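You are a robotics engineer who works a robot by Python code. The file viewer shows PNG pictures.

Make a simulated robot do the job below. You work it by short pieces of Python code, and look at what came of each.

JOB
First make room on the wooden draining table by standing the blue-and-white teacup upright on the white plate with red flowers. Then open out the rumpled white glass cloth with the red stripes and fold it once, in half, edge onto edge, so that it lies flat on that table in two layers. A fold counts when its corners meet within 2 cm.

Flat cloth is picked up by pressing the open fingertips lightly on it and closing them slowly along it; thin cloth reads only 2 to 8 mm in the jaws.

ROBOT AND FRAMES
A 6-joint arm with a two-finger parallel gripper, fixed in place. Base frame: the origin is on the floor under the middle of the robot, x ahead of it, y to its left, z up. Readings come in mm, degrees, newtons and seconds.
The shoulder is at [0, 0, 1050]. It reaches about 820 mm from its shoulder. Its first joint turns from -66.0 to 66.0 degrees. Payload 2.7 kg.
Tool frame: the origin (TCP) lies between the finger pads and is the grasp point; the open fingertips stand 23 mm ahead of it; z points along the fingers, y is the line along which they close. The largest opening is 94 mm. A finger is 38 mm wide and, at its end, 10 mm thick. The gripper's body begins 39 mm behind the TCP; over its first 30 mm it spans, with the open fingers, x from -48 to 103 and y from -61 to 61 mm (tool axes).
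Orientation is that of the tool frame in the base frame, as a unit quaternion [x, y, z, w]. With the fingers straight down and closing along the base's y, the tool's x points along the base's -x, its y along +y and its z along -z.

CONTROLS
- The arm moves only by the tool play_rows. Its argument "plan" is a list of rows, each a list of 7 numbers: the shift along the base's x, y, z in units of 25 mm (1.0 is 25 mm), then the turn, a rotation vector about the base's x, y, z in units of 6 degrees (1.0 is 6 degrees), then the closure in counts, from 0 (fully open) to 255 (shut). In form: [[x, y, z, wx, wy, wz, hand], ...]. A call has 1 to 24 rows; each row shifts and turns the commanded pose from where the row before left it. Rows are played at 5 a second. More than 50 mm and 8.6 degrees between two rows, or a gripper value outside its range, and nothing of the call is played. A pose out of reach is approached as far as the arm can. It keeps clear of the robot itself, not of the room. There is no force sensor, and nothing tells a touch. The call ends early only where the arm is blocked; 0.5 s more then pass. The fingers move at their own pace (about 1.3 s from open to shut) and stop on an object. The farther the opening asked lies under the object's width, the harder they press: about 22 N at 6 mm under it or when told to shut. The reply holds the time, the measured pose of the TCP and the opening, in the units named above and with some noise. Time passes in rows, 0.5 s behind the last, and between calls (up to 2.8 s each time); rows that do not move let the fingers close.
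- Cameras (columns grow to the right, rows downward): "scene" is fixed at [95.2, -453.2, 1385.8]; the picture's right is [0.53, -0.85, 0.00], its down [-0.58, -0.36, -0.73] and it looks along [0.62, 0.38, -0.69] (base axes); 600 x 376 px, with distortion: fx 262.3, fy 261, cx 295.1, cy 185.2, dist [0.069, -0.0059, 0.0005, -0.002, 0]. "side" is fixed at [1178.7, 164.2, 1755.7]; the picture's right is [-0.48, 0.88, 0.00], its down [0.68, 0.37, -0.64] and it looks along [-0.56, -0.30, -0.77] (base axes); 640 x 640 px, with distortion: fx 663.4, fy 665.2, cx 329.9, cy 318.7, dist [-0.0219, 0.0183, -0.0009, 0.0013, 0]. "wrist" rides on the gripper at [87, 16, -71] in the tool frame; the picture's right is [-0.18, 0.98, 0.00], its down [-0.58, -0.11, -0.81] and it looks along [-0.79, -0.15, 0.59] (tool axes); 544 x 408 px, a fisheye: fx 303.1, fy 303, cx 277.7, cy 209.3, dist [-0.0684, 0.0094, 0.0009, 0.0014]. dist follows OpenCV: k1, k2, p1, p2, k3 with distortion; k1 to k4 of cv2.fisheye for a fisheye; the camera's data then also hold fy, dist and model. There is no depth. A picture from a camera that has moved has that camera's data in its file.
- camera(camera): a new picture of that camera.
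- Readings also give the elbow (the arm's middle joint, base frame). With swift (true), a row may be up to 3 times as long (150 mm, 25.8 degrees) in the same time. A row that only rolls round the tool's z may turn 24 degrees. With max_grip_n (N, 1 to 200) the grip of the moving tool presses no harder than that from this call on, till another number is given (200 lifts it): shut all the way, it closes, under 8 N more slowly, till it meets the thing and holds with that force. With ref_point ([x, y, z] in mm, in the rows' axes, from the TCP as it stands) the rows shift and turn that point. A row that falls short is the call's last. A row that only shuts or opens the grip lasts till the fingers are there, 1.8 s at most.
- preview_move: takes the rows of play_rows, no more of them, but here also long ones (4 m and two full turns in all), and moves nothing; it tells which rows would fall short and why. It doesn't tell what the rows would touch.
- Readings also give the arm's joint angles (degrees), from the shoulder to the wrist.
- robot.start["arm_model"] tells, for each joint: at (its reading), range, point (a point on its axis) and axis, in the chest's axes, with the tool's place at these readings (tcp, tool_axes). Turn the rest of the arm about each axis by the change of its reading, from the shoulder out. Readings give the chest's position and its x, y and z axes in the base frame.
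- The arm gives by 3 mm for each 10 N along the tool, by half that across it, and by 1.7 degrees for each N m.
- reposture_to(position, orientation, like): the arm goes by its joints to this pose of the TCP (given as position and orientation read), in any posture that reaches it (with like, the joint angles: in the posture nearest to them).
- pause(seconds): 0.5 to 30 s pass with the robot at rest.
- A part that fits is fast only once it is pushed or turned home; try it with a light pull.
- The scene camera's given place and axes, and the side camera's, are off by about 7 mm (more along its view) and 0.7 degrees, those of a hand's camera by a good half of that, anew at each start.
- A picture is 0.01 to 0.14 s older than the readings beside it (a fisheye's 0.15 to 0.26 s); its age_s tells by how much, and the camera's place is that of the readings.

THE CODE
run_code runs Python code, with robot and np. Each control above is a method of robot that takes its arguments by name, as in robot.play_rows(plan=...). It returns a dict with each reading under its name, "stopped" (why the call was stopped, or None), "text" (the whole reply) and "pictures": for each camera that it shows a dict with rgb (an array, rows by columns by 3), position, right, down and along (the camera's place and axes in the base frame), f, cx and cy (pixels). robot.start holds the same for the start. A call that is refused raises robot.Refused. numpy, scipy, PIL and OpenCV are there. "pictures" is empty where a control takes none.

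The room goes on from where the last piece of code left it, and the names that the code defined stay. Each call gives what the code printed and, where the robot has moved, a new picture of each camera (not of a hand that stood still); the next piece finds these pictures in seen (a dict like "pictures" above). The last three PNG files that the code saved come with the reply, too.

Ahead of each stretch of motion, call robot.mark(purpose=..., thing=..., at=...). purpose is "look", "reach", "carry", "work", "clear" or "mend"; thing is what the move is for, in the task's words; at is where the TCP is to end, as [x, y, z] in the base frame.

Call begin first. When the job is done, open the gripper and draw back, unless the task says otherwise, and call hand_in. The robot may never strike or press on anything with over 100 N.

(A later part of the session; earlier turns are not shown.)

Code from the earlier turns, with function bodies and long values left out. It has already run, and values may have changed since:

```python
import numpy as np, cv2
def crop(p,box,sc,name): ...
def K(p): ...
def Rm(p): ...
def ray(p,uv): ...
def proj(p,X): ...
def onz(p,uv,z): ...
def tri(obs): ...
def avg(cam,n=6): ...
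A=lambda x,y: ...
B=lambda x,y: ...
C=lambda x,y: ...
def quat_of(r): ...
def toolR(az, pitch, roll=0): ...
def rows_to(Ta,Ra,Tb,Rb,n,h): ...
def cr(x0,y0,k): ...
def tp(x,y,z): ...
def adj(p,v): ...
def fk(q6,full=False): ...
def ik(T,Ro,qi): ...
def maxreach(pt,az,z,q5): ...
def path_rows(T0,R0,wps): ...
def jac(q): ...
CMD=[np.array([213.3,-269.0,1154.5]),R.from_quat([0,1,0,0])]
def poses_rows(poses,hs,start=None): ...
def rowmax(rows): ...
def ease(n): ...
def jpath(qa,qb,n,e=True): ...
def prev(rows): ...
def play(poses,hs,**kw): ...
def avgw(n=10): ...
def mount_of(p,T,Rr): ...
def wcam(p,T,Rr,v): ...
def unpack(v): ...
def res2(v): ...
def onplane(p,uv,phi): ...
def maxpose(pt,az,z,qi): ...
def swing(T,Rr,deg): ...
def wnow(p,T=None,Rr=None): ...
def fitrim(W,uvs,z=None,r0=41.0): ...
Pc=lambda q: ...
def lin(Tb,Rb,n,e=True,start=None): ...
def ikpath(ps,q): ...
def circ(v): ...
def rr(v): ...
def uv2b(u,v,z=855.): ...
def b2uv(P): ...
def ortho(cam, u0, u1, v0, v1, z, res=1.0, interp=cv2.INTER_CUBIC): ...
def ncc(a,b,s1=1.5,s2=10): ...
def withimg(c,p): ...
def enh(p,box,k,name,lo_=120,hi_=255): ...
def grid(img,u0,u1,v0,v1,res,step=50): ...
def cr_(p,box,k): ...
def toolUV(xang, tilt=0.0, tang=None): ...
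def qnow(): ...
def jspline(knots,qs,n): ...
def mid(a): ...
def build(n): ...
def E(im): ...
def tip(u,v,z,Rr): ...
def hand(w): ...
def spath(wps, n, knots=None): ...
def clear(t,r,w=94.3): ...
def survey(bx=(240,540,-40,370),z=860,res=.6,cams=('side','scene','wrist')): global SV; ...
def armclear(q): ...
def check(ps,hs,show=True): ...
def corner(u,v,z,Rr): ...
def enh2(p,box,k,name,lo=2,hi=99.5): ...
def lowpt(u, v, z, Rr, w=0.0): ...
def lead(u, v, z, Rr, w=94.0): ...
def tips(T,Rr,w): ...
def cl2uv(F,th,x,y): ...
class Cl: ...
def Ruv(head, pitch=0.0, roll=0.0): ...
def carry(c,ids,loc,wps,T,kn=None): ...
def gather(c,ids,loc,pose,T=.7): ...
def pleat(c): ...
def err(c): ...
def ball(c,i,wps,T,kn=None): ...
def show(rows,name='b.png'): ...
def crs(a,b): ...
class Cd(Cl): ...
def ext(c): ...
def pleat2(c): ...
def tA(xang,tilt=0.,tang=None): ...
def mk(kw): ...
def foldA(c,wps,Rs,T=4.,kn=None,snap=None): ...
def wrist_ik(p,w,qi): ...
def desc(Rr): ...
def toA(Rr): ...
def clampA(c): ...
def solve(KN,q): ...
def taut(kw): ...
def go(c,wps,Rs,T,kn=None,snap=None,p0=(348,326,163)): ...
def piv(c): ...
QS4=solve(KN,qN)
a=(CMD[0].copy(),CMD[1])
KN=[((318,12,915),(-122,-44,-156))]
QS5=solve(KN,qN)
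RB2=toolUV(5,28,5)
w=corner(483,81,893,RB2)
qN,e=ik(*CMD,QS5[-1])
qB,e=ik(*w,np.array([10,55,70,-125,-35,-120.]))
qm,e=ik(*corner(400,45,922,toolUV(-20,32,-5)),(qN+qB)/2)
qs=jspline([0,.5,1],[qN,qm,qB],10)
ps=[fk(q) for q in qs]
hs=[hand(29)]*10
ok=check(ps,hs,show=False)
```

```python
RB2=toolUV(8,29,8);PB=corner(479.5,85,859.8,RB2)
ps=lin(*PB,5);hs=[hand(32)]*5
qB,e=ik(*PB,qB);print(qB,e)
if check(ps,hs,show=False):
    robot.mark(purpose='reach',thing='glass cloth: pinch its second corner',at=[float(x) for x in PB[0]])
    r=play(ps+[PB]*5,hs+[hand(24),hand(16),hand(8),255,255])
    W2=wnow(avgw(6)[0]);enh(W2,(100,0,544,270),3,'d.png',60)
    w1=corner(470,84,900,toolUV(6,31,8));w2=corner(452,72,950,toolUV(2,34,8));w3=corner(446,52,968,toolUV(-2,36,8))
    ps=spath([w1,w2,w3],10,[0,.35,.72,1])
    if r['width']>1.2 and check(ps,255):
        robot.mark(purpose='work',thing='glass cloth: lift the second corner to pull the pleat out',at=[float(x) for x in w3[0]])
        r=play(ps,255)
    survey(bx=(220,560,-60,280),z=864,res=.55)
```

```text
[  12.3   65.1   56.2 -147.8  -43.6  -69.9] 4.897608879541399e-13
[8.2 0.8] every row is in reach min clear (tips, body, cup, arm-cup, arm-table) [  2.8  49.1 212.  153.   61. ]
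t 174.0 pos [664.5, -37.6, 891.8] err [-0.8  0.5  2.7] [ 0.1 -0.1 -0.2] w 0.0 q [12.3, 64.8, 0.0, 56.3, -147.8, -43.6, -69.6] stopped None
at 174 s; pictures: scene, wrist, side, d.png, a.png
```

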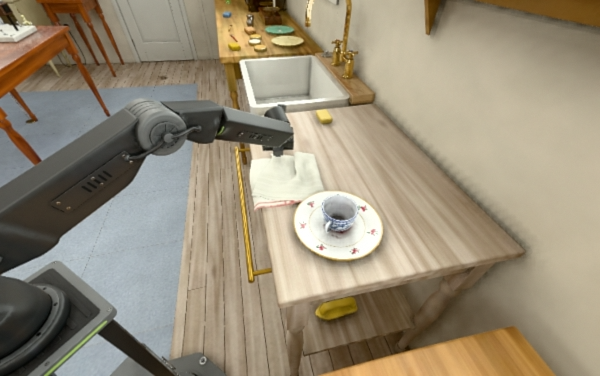

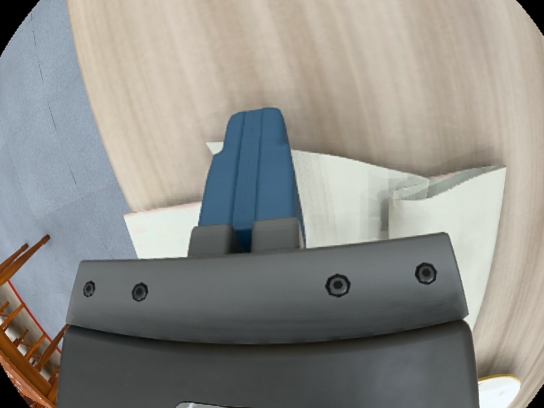

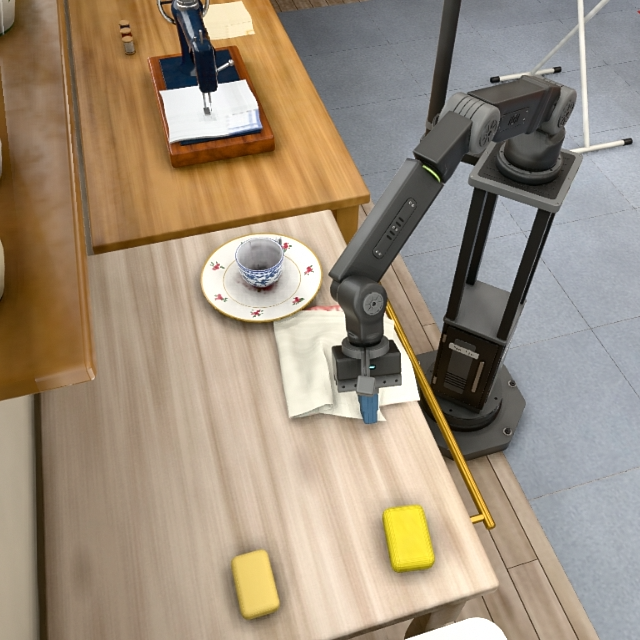

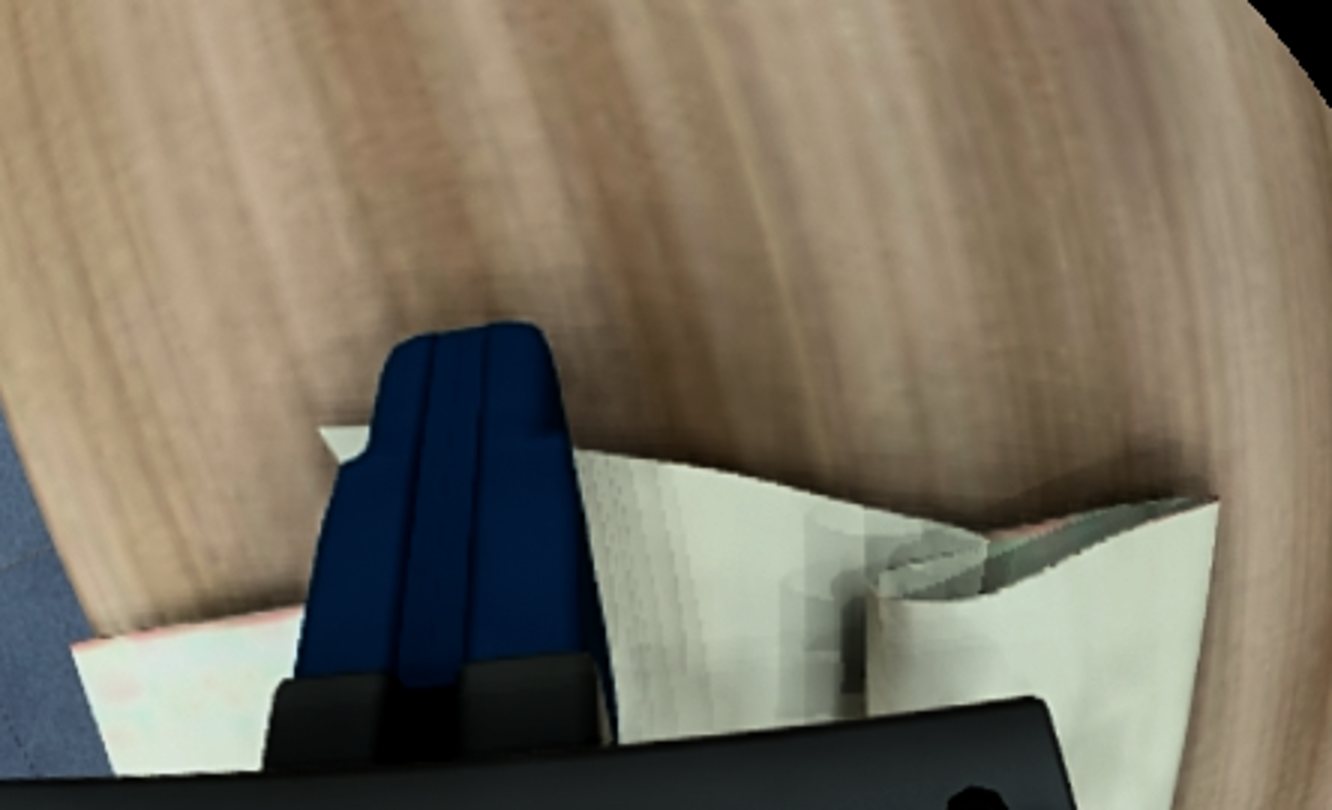

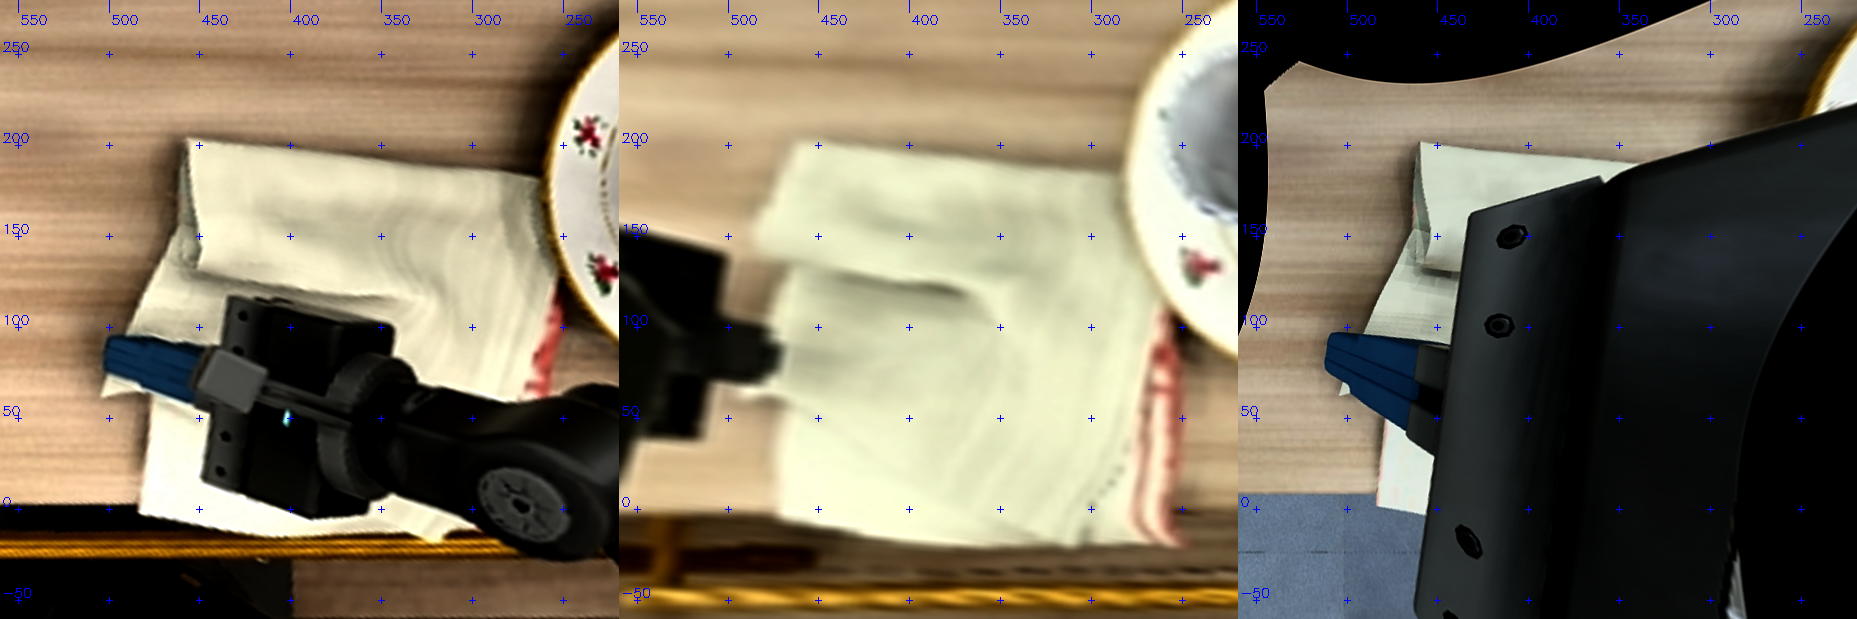

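```python
RB2=toolUV(15,29,15);d=np.array([np.cos(np.radians(105)),np.sin(np.radians(105))]);C=np.array([483.5,93.])
up=corner(*C,868,RB2);PB0=corner(*C,859.8,RB2);PB=corner(*(C-d*21),859.8,RB2)
qB,e=ik(*PB0,qB);print(qB,e,tips(*PB0,48))
ps=[corner(481,87,866,toolUV(10,29,10)),up,up,up]+lin(*PB0,2,start=up)+[PB0]+lin(*PB,9,e=False,start=PB0)+[PB,PB]
hs=[hand(10),hand(30),hand(48),hand(48),hand(48),hand(48),hand(48)]+[hand(w) for w in np.linspace(48,3,10)[1:]]+[255,255]
if check(ps,hs,show=False):
    robot.mark(purpose='mend',thing='glass cloth: pinch its second corner again after a miss',at=[float(x) for x in PB[0]])
    r=play(ps,hs)
    survey(bx=(220,560,-60,280),z=864,res=.55)
    enh(SV['wrist'],(100,0,544,270),3,'d.png',60)
```

```text
[  11.9   65.8   54.4 -150.6  -41.2  -61. ] 1.913014748437804e-13 [[490.  70. 860.]
 [522.  78. 878.]
 [492.  60. 860.]
 [524.  69. 878.]
 [477. 116. 860.]
 [509. 125. 878.]
 [475. 126. 860.]
 [507. 134. 878.]]
[7.2 5. ] every row is in reach min clear (tips, body, cup, arm-cup, arm-table) [  2.8  49.1 210.  157.   61. ]
t 179.1 pos [661.9, -23.3, 892.8] err [-1.8  0.   3.7] [ 0.  -0.4 -0.1] w 2.2 q [10.3, 62.1, 0.0, 61.6, -148.5, -37.1, -62.4] stopped None
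at 179 s; pictures: scene, wrist, side, a.png, d.png
```

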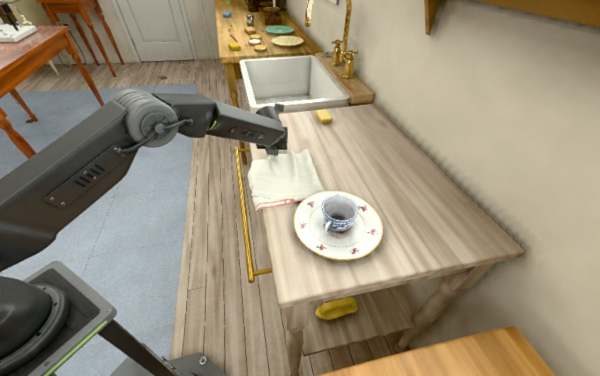

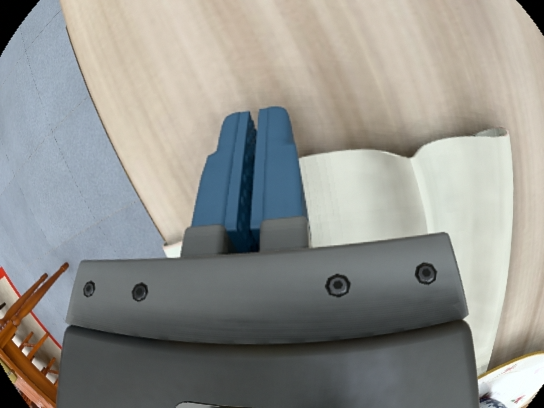

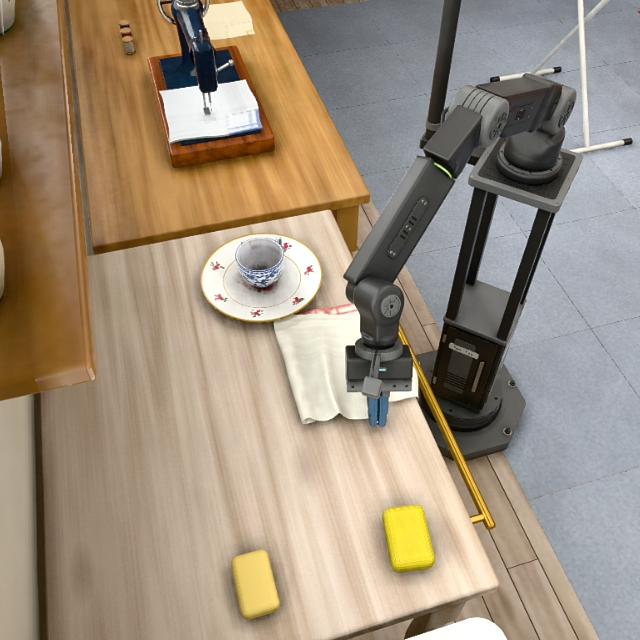

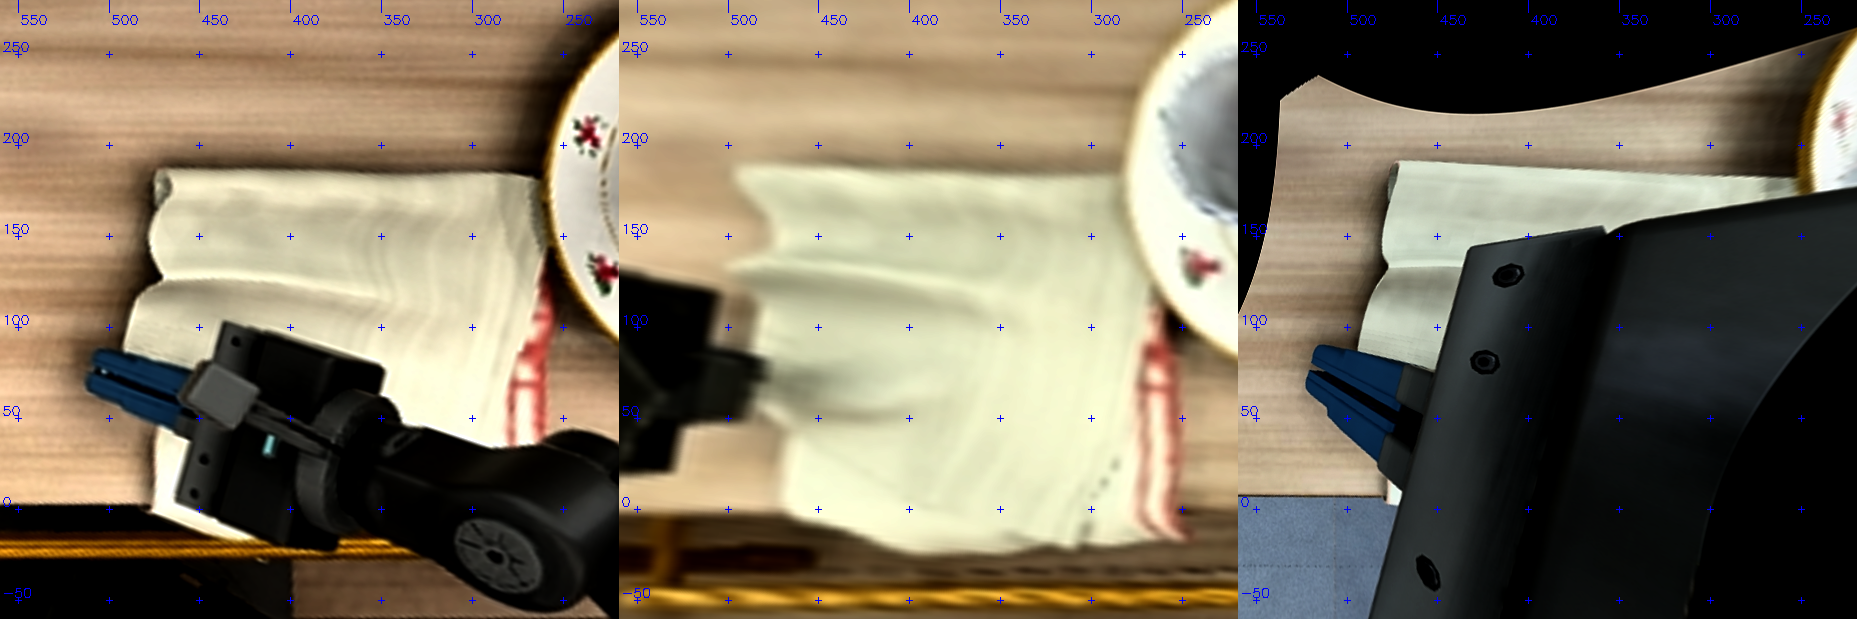

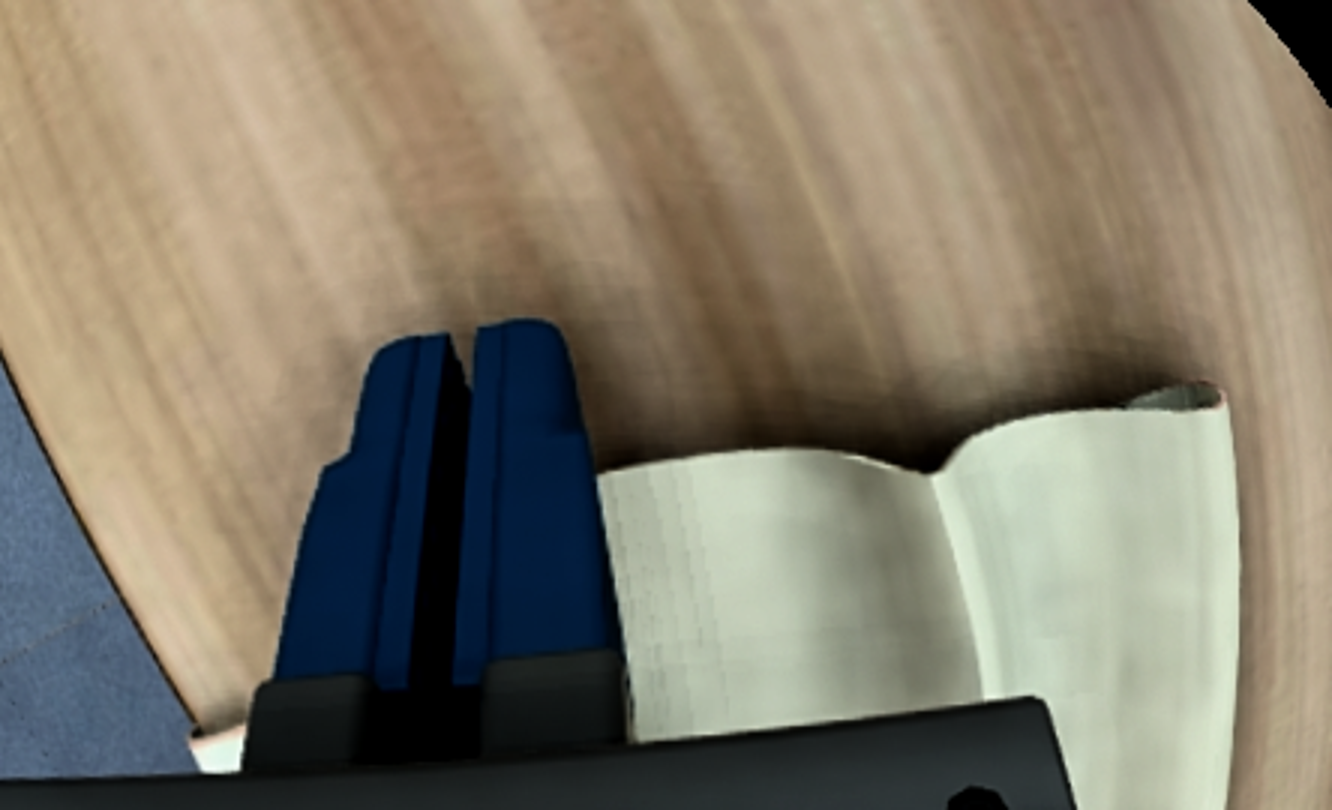

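```python
w1=corner(478,68,902,toolUV(12,31,13))
ps=lin(*w1,5)
if check(ps,255,show=False):
    robot.mark(purpose='work',thing='glass cloth: lift the second corner',at=[float(x) for x in w1[0]])
    r=play(ps,255)
    survey(bx=(220,560,-60,280),z=864,res=.55)
    enh(SV['wrist'],(100,0,544,270),3,'d.png',60)
    enh(SV['side'],(260,290,440,445),6,'c.png',90)
```

```text
[10.8  0.9] every row is in reach min clear (tips, body, cup, arm-cup, arm-table) [  9.5  55.4 216.  171.   68. ]
t 180.5 pos [649.7, -28.1, 930.9] err [-1.8 -0.3 -0.6] [-0.1 -0.1 -0.4] w 2.2 q [11.3, 55.4, 0.0, 67.9, -145.5, -38.0, -68.1] stopped None
at 181 s; pictures: scene, wrist, side, a.png, d.png, c.png
```

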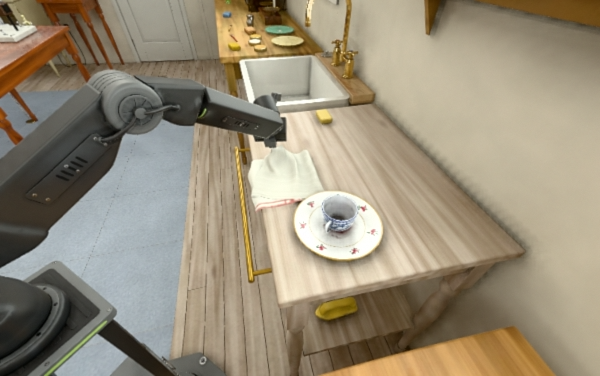

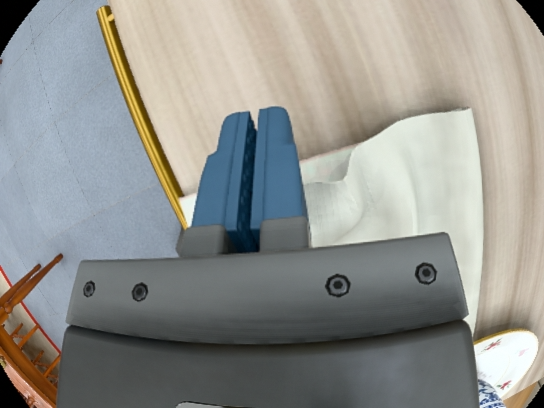

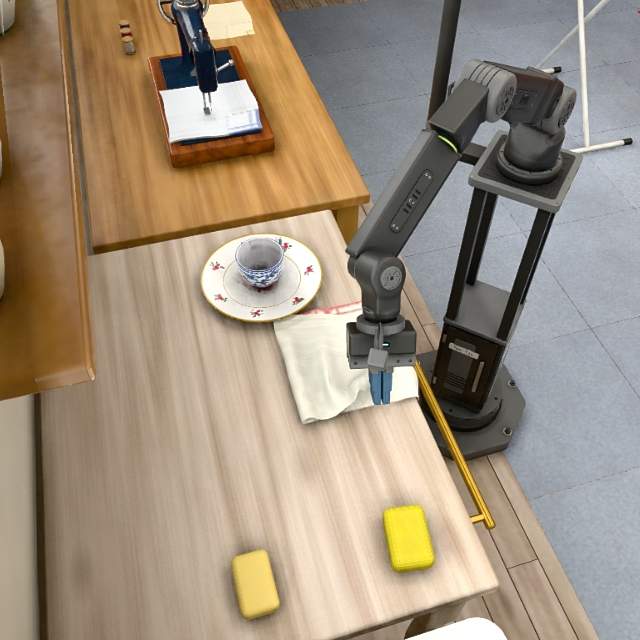

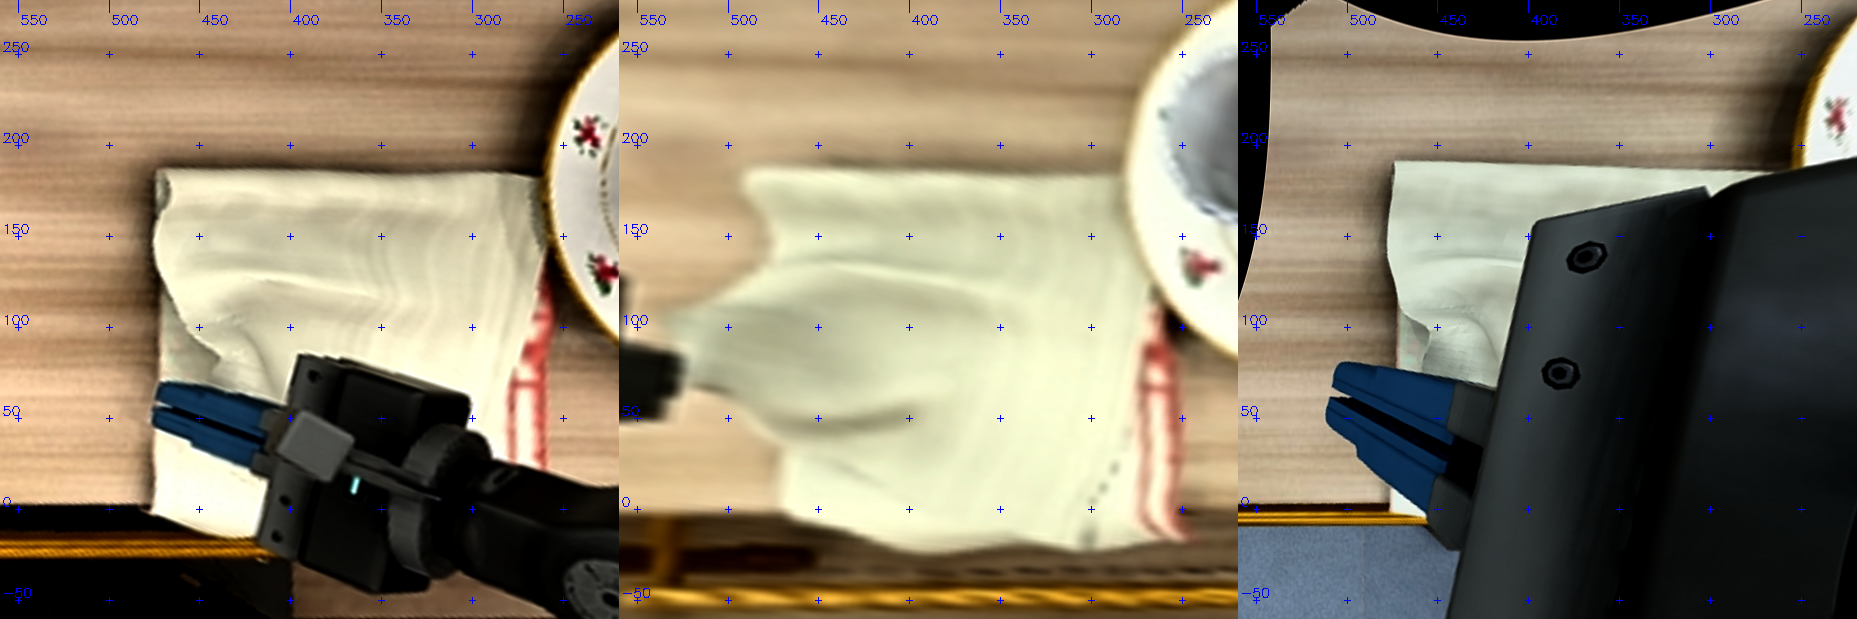

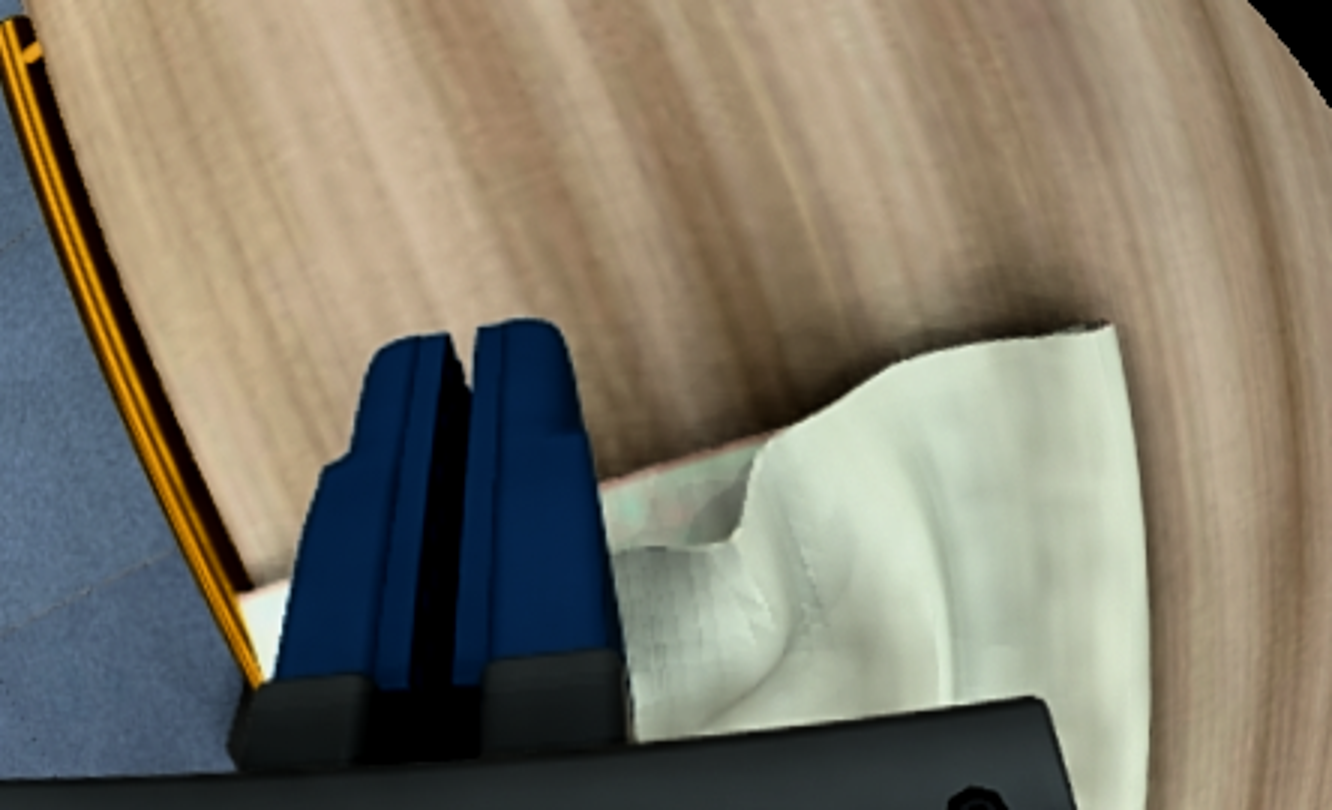

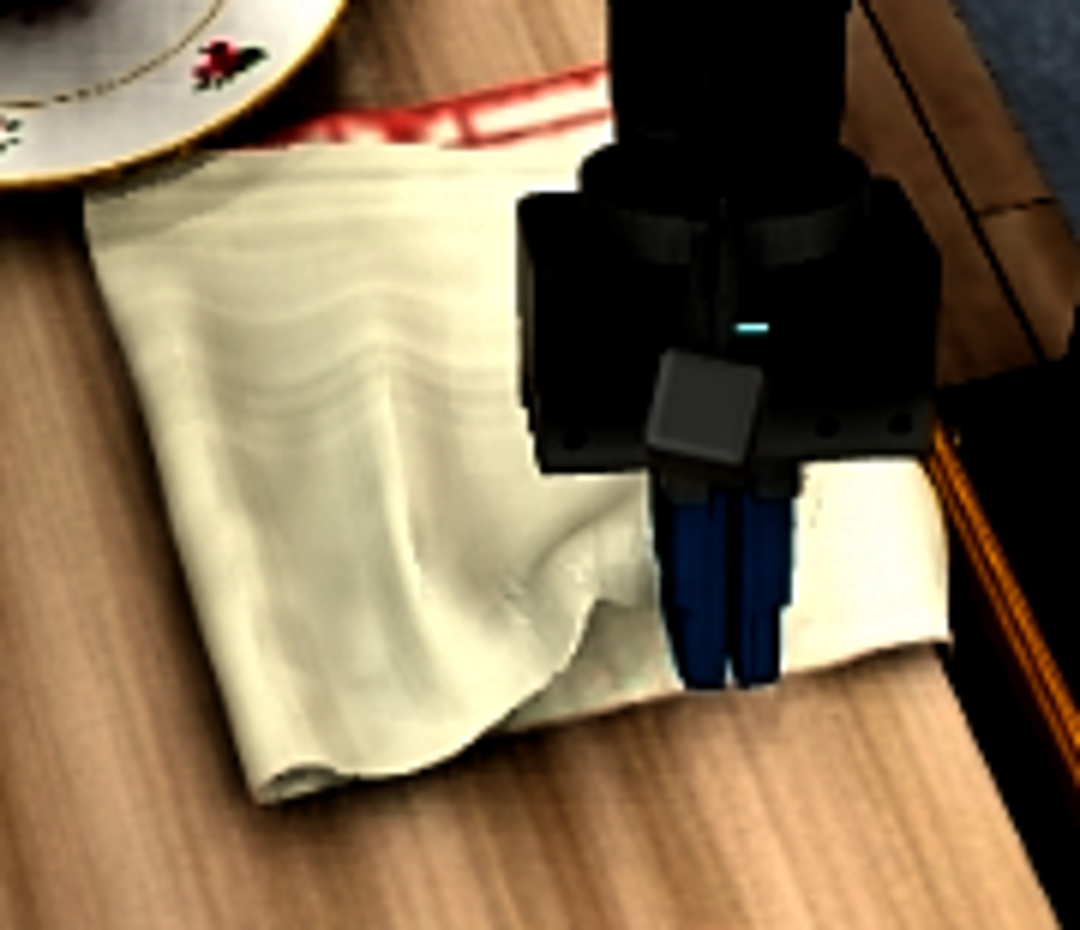

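```python
enh(SV['side'],(395,370,435,415),18,'c.png',20)
enh(SV['scene'],(235,145,275,220),12,'b.png',40)
enh(SV['wrist'],(150,170,230,260),9,'d.png',20)
```

```text
at 181 s; pictures: c.png, b.png, d.png
```

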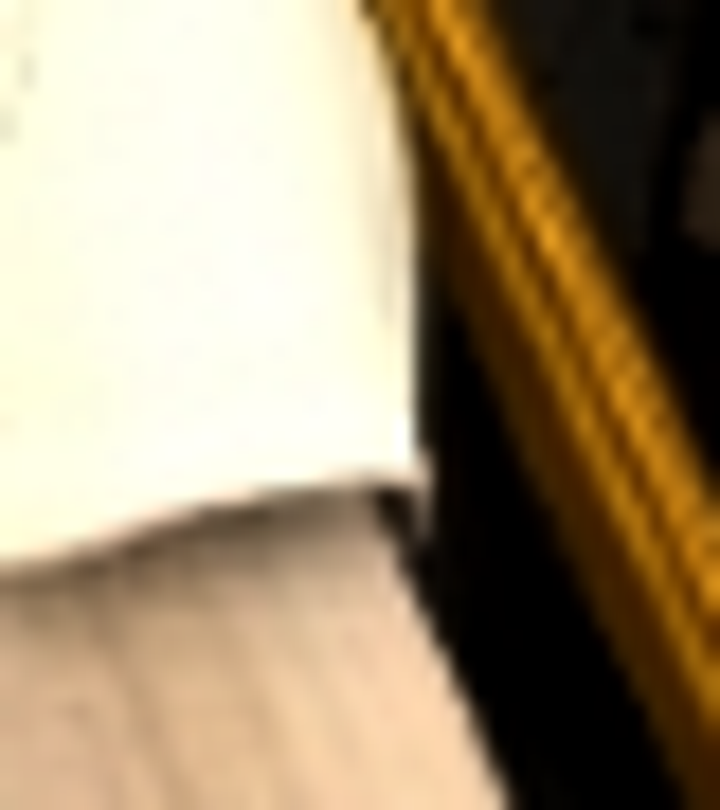

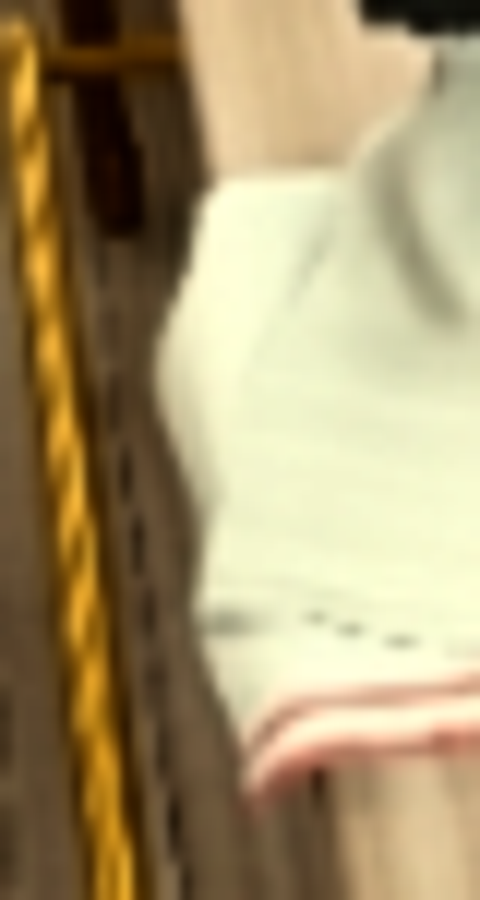

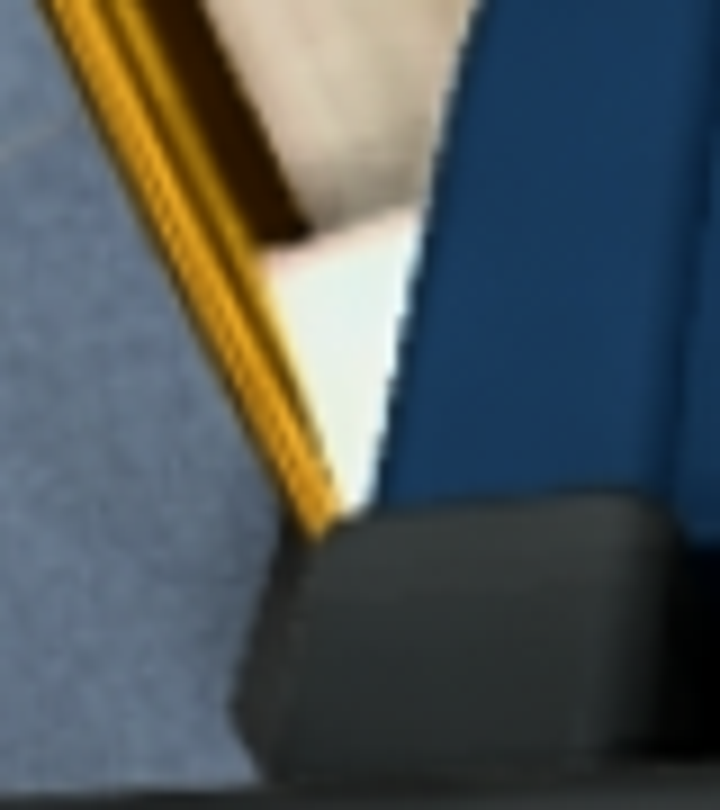

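```python
w1=corner(470,46,900,toolUV(3,30,5));w2=corner(465,35,876,toolUV(-3,29,-3))
ps=spath([w1,w2],8,[0,.5,1])
if check(ps,255,show=False):
    robot.mark(purpose='work',thing='glass cloth: lay the second corner on its mate',at=[float(x) for x in w2[0]])
    r=play(ps,255)
    survey(bx=(220,560,-60,280),z=864,res=.55)
    enh(SV['wrist'],(100,0,544,270),3,'d.png',60)
    enh(SV['side'],(260,290,440,445),6,'c.png',90)
```

```text
[8.7 2.5] every row is in reach min clear (tips, body, cup, arm-cup, arm-table) [ 19.   65.3 217.  166.   78. ]
t 182.6 pos [618.1, -11.2, 906.1] err [-0.9  1.   0.8] [ 0.3 -0.2 -0.1] w 2.2 q [11.4, 55.1, 0.0, 73.5, -141.5, -42.4, -86.1] stopped None
at 183 s; pictures: scene, wrist, side, a.png, d.png, c.png
```

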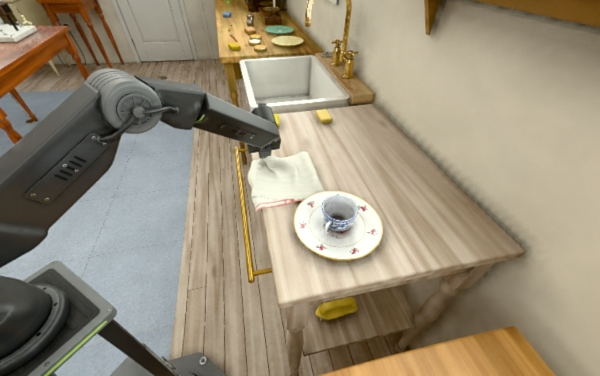

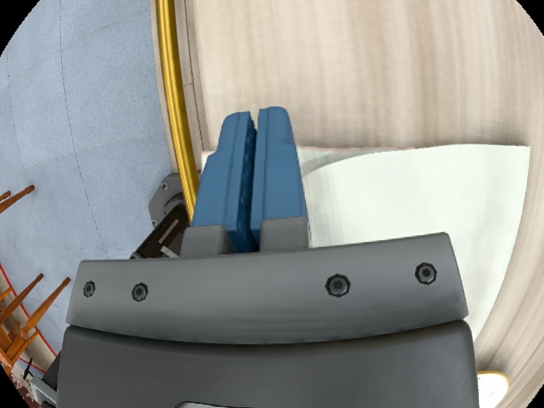

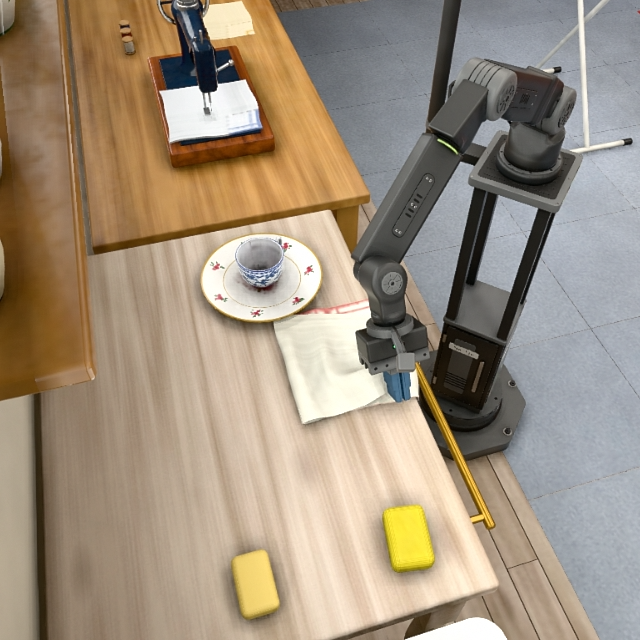

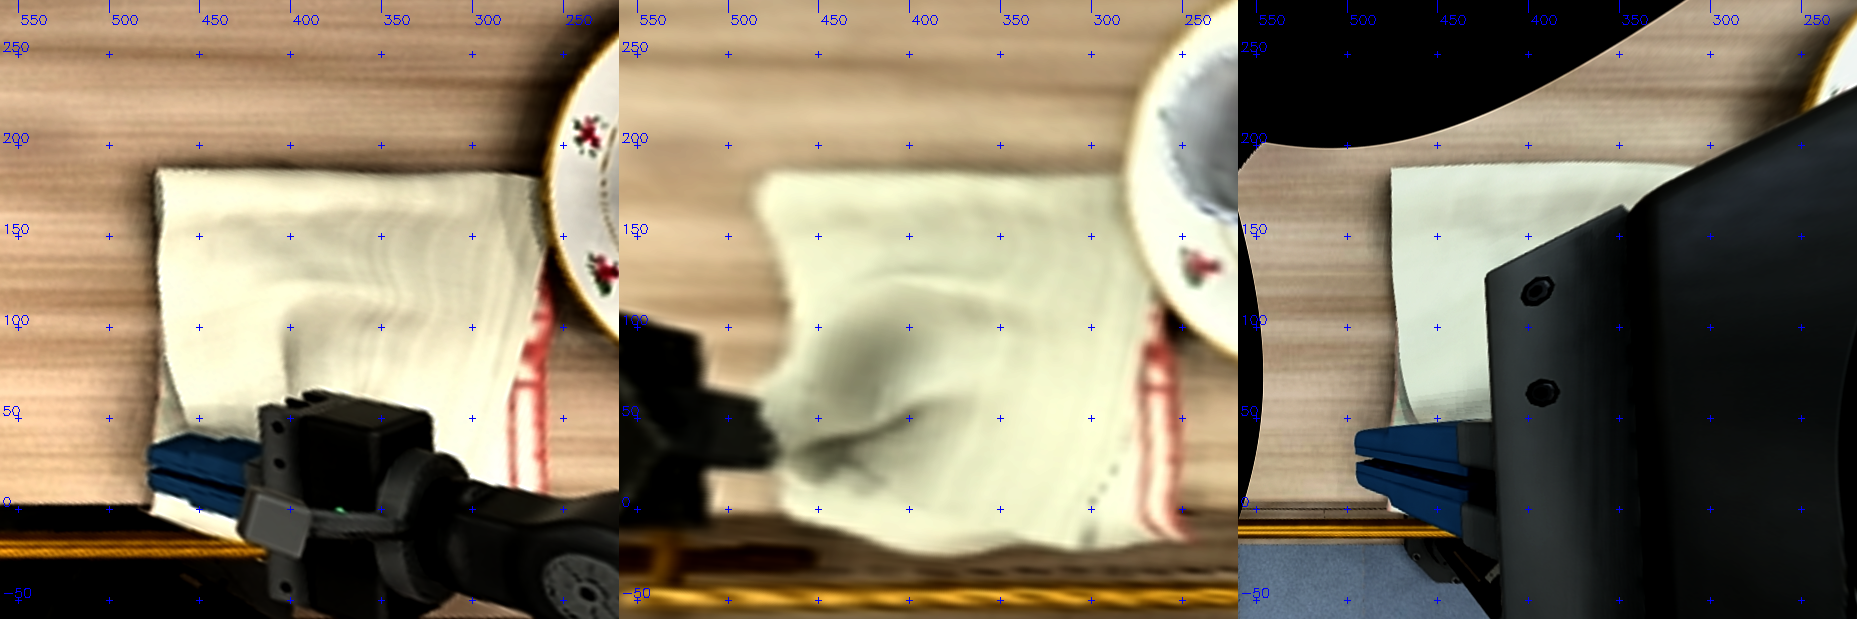

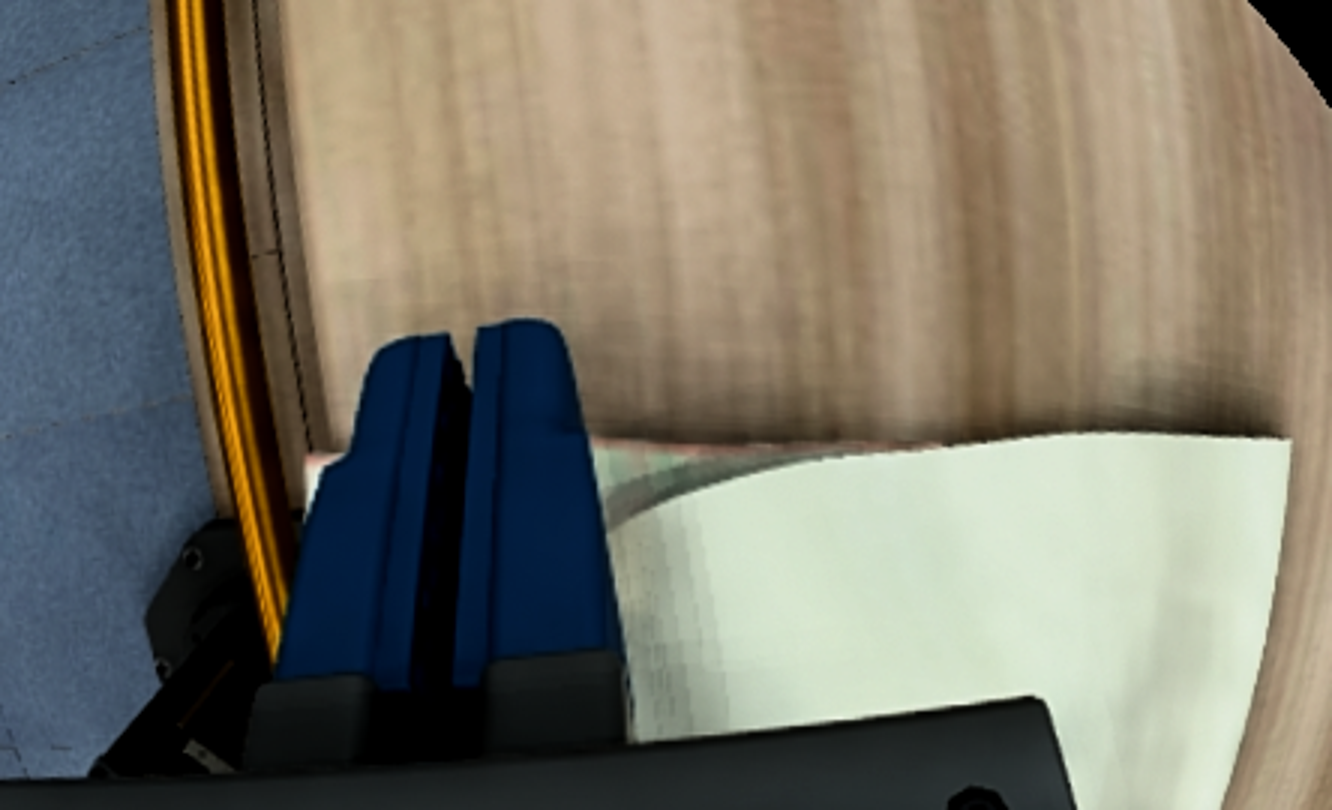

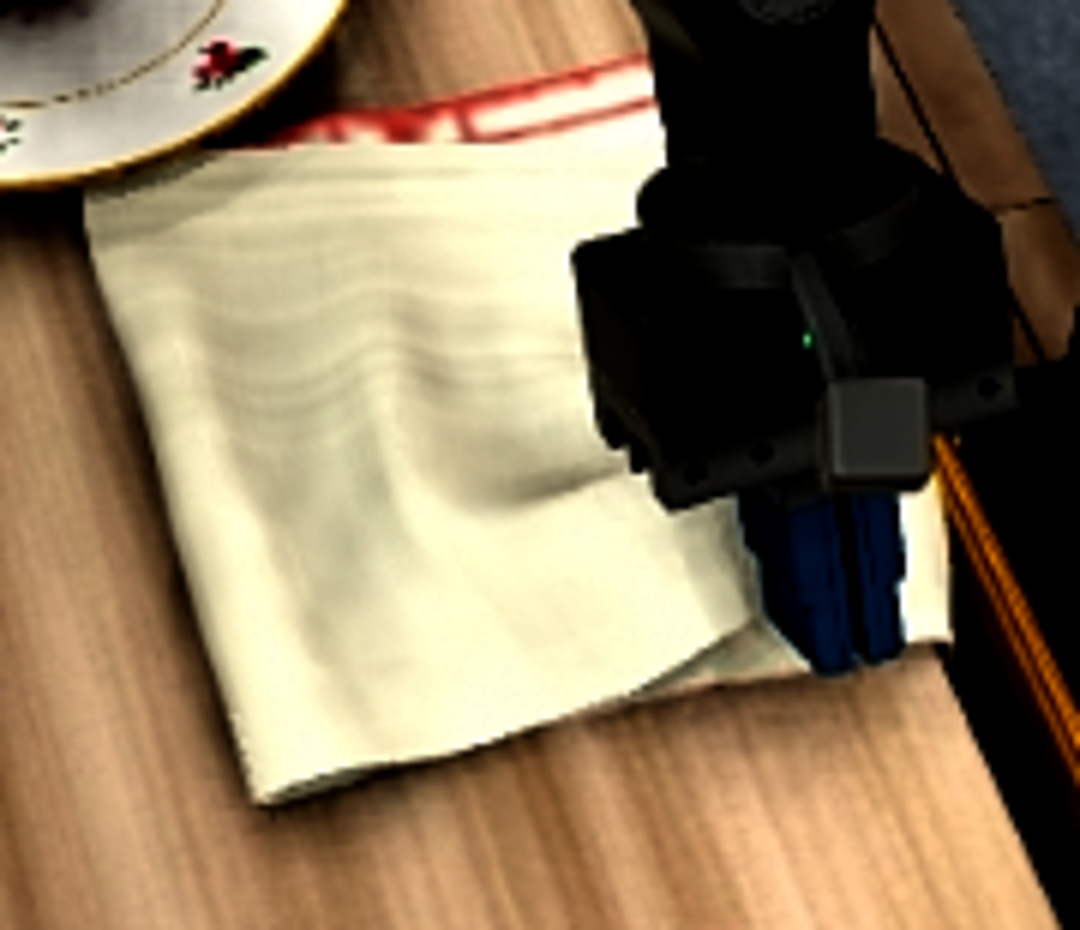

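```python
RC=toolUV(-3,29,-3)
a=corner(469,33,868,RC);b=corner(468,14,868,RC);c_=corner(464,10,915,toolUV(-3,29,-3))
ps=lin(*a,2)+lin(*b,5,e=False,start=a)+[b]+lin(*c_,4,start=b)
hs=[255,255]+[hand(w) for w in (8,16,24,32,40)]+[hand(42)]*5
if check(ps,hs,show=False):
    robot.mark(purpose='clear',thing='glass cloth: let go of the second corner',at=[float(x) for x in c_[0]])
    r=play(ps,hs)
    survey(bx=(220,560,-60,280),z=864,res=.55)
    enh(SV['wrist'],(100,0,544,270),3,'d.png',60)
    enh(SV['side'],(260,290,440,445),6,'c.png',90)
```

```text
[13.8  0. ] every row is in reach min clear (tips, body, cup, arm-cup, arm-table) [ 11.   57.3 221.  166.   70. ]
t 185.9 pos [600.7, 4.2, 944.5] err [ 0.  -0.6  0.2] [ 0.1 -0.1 -0.1] w 47.3 q [10.1, 47.9, 0.0, 79.8, -142.3, -42.4, -84.0] stopped None
at 186 s; pictures: scene, wrist, side, a.png, d.png, c.png
```

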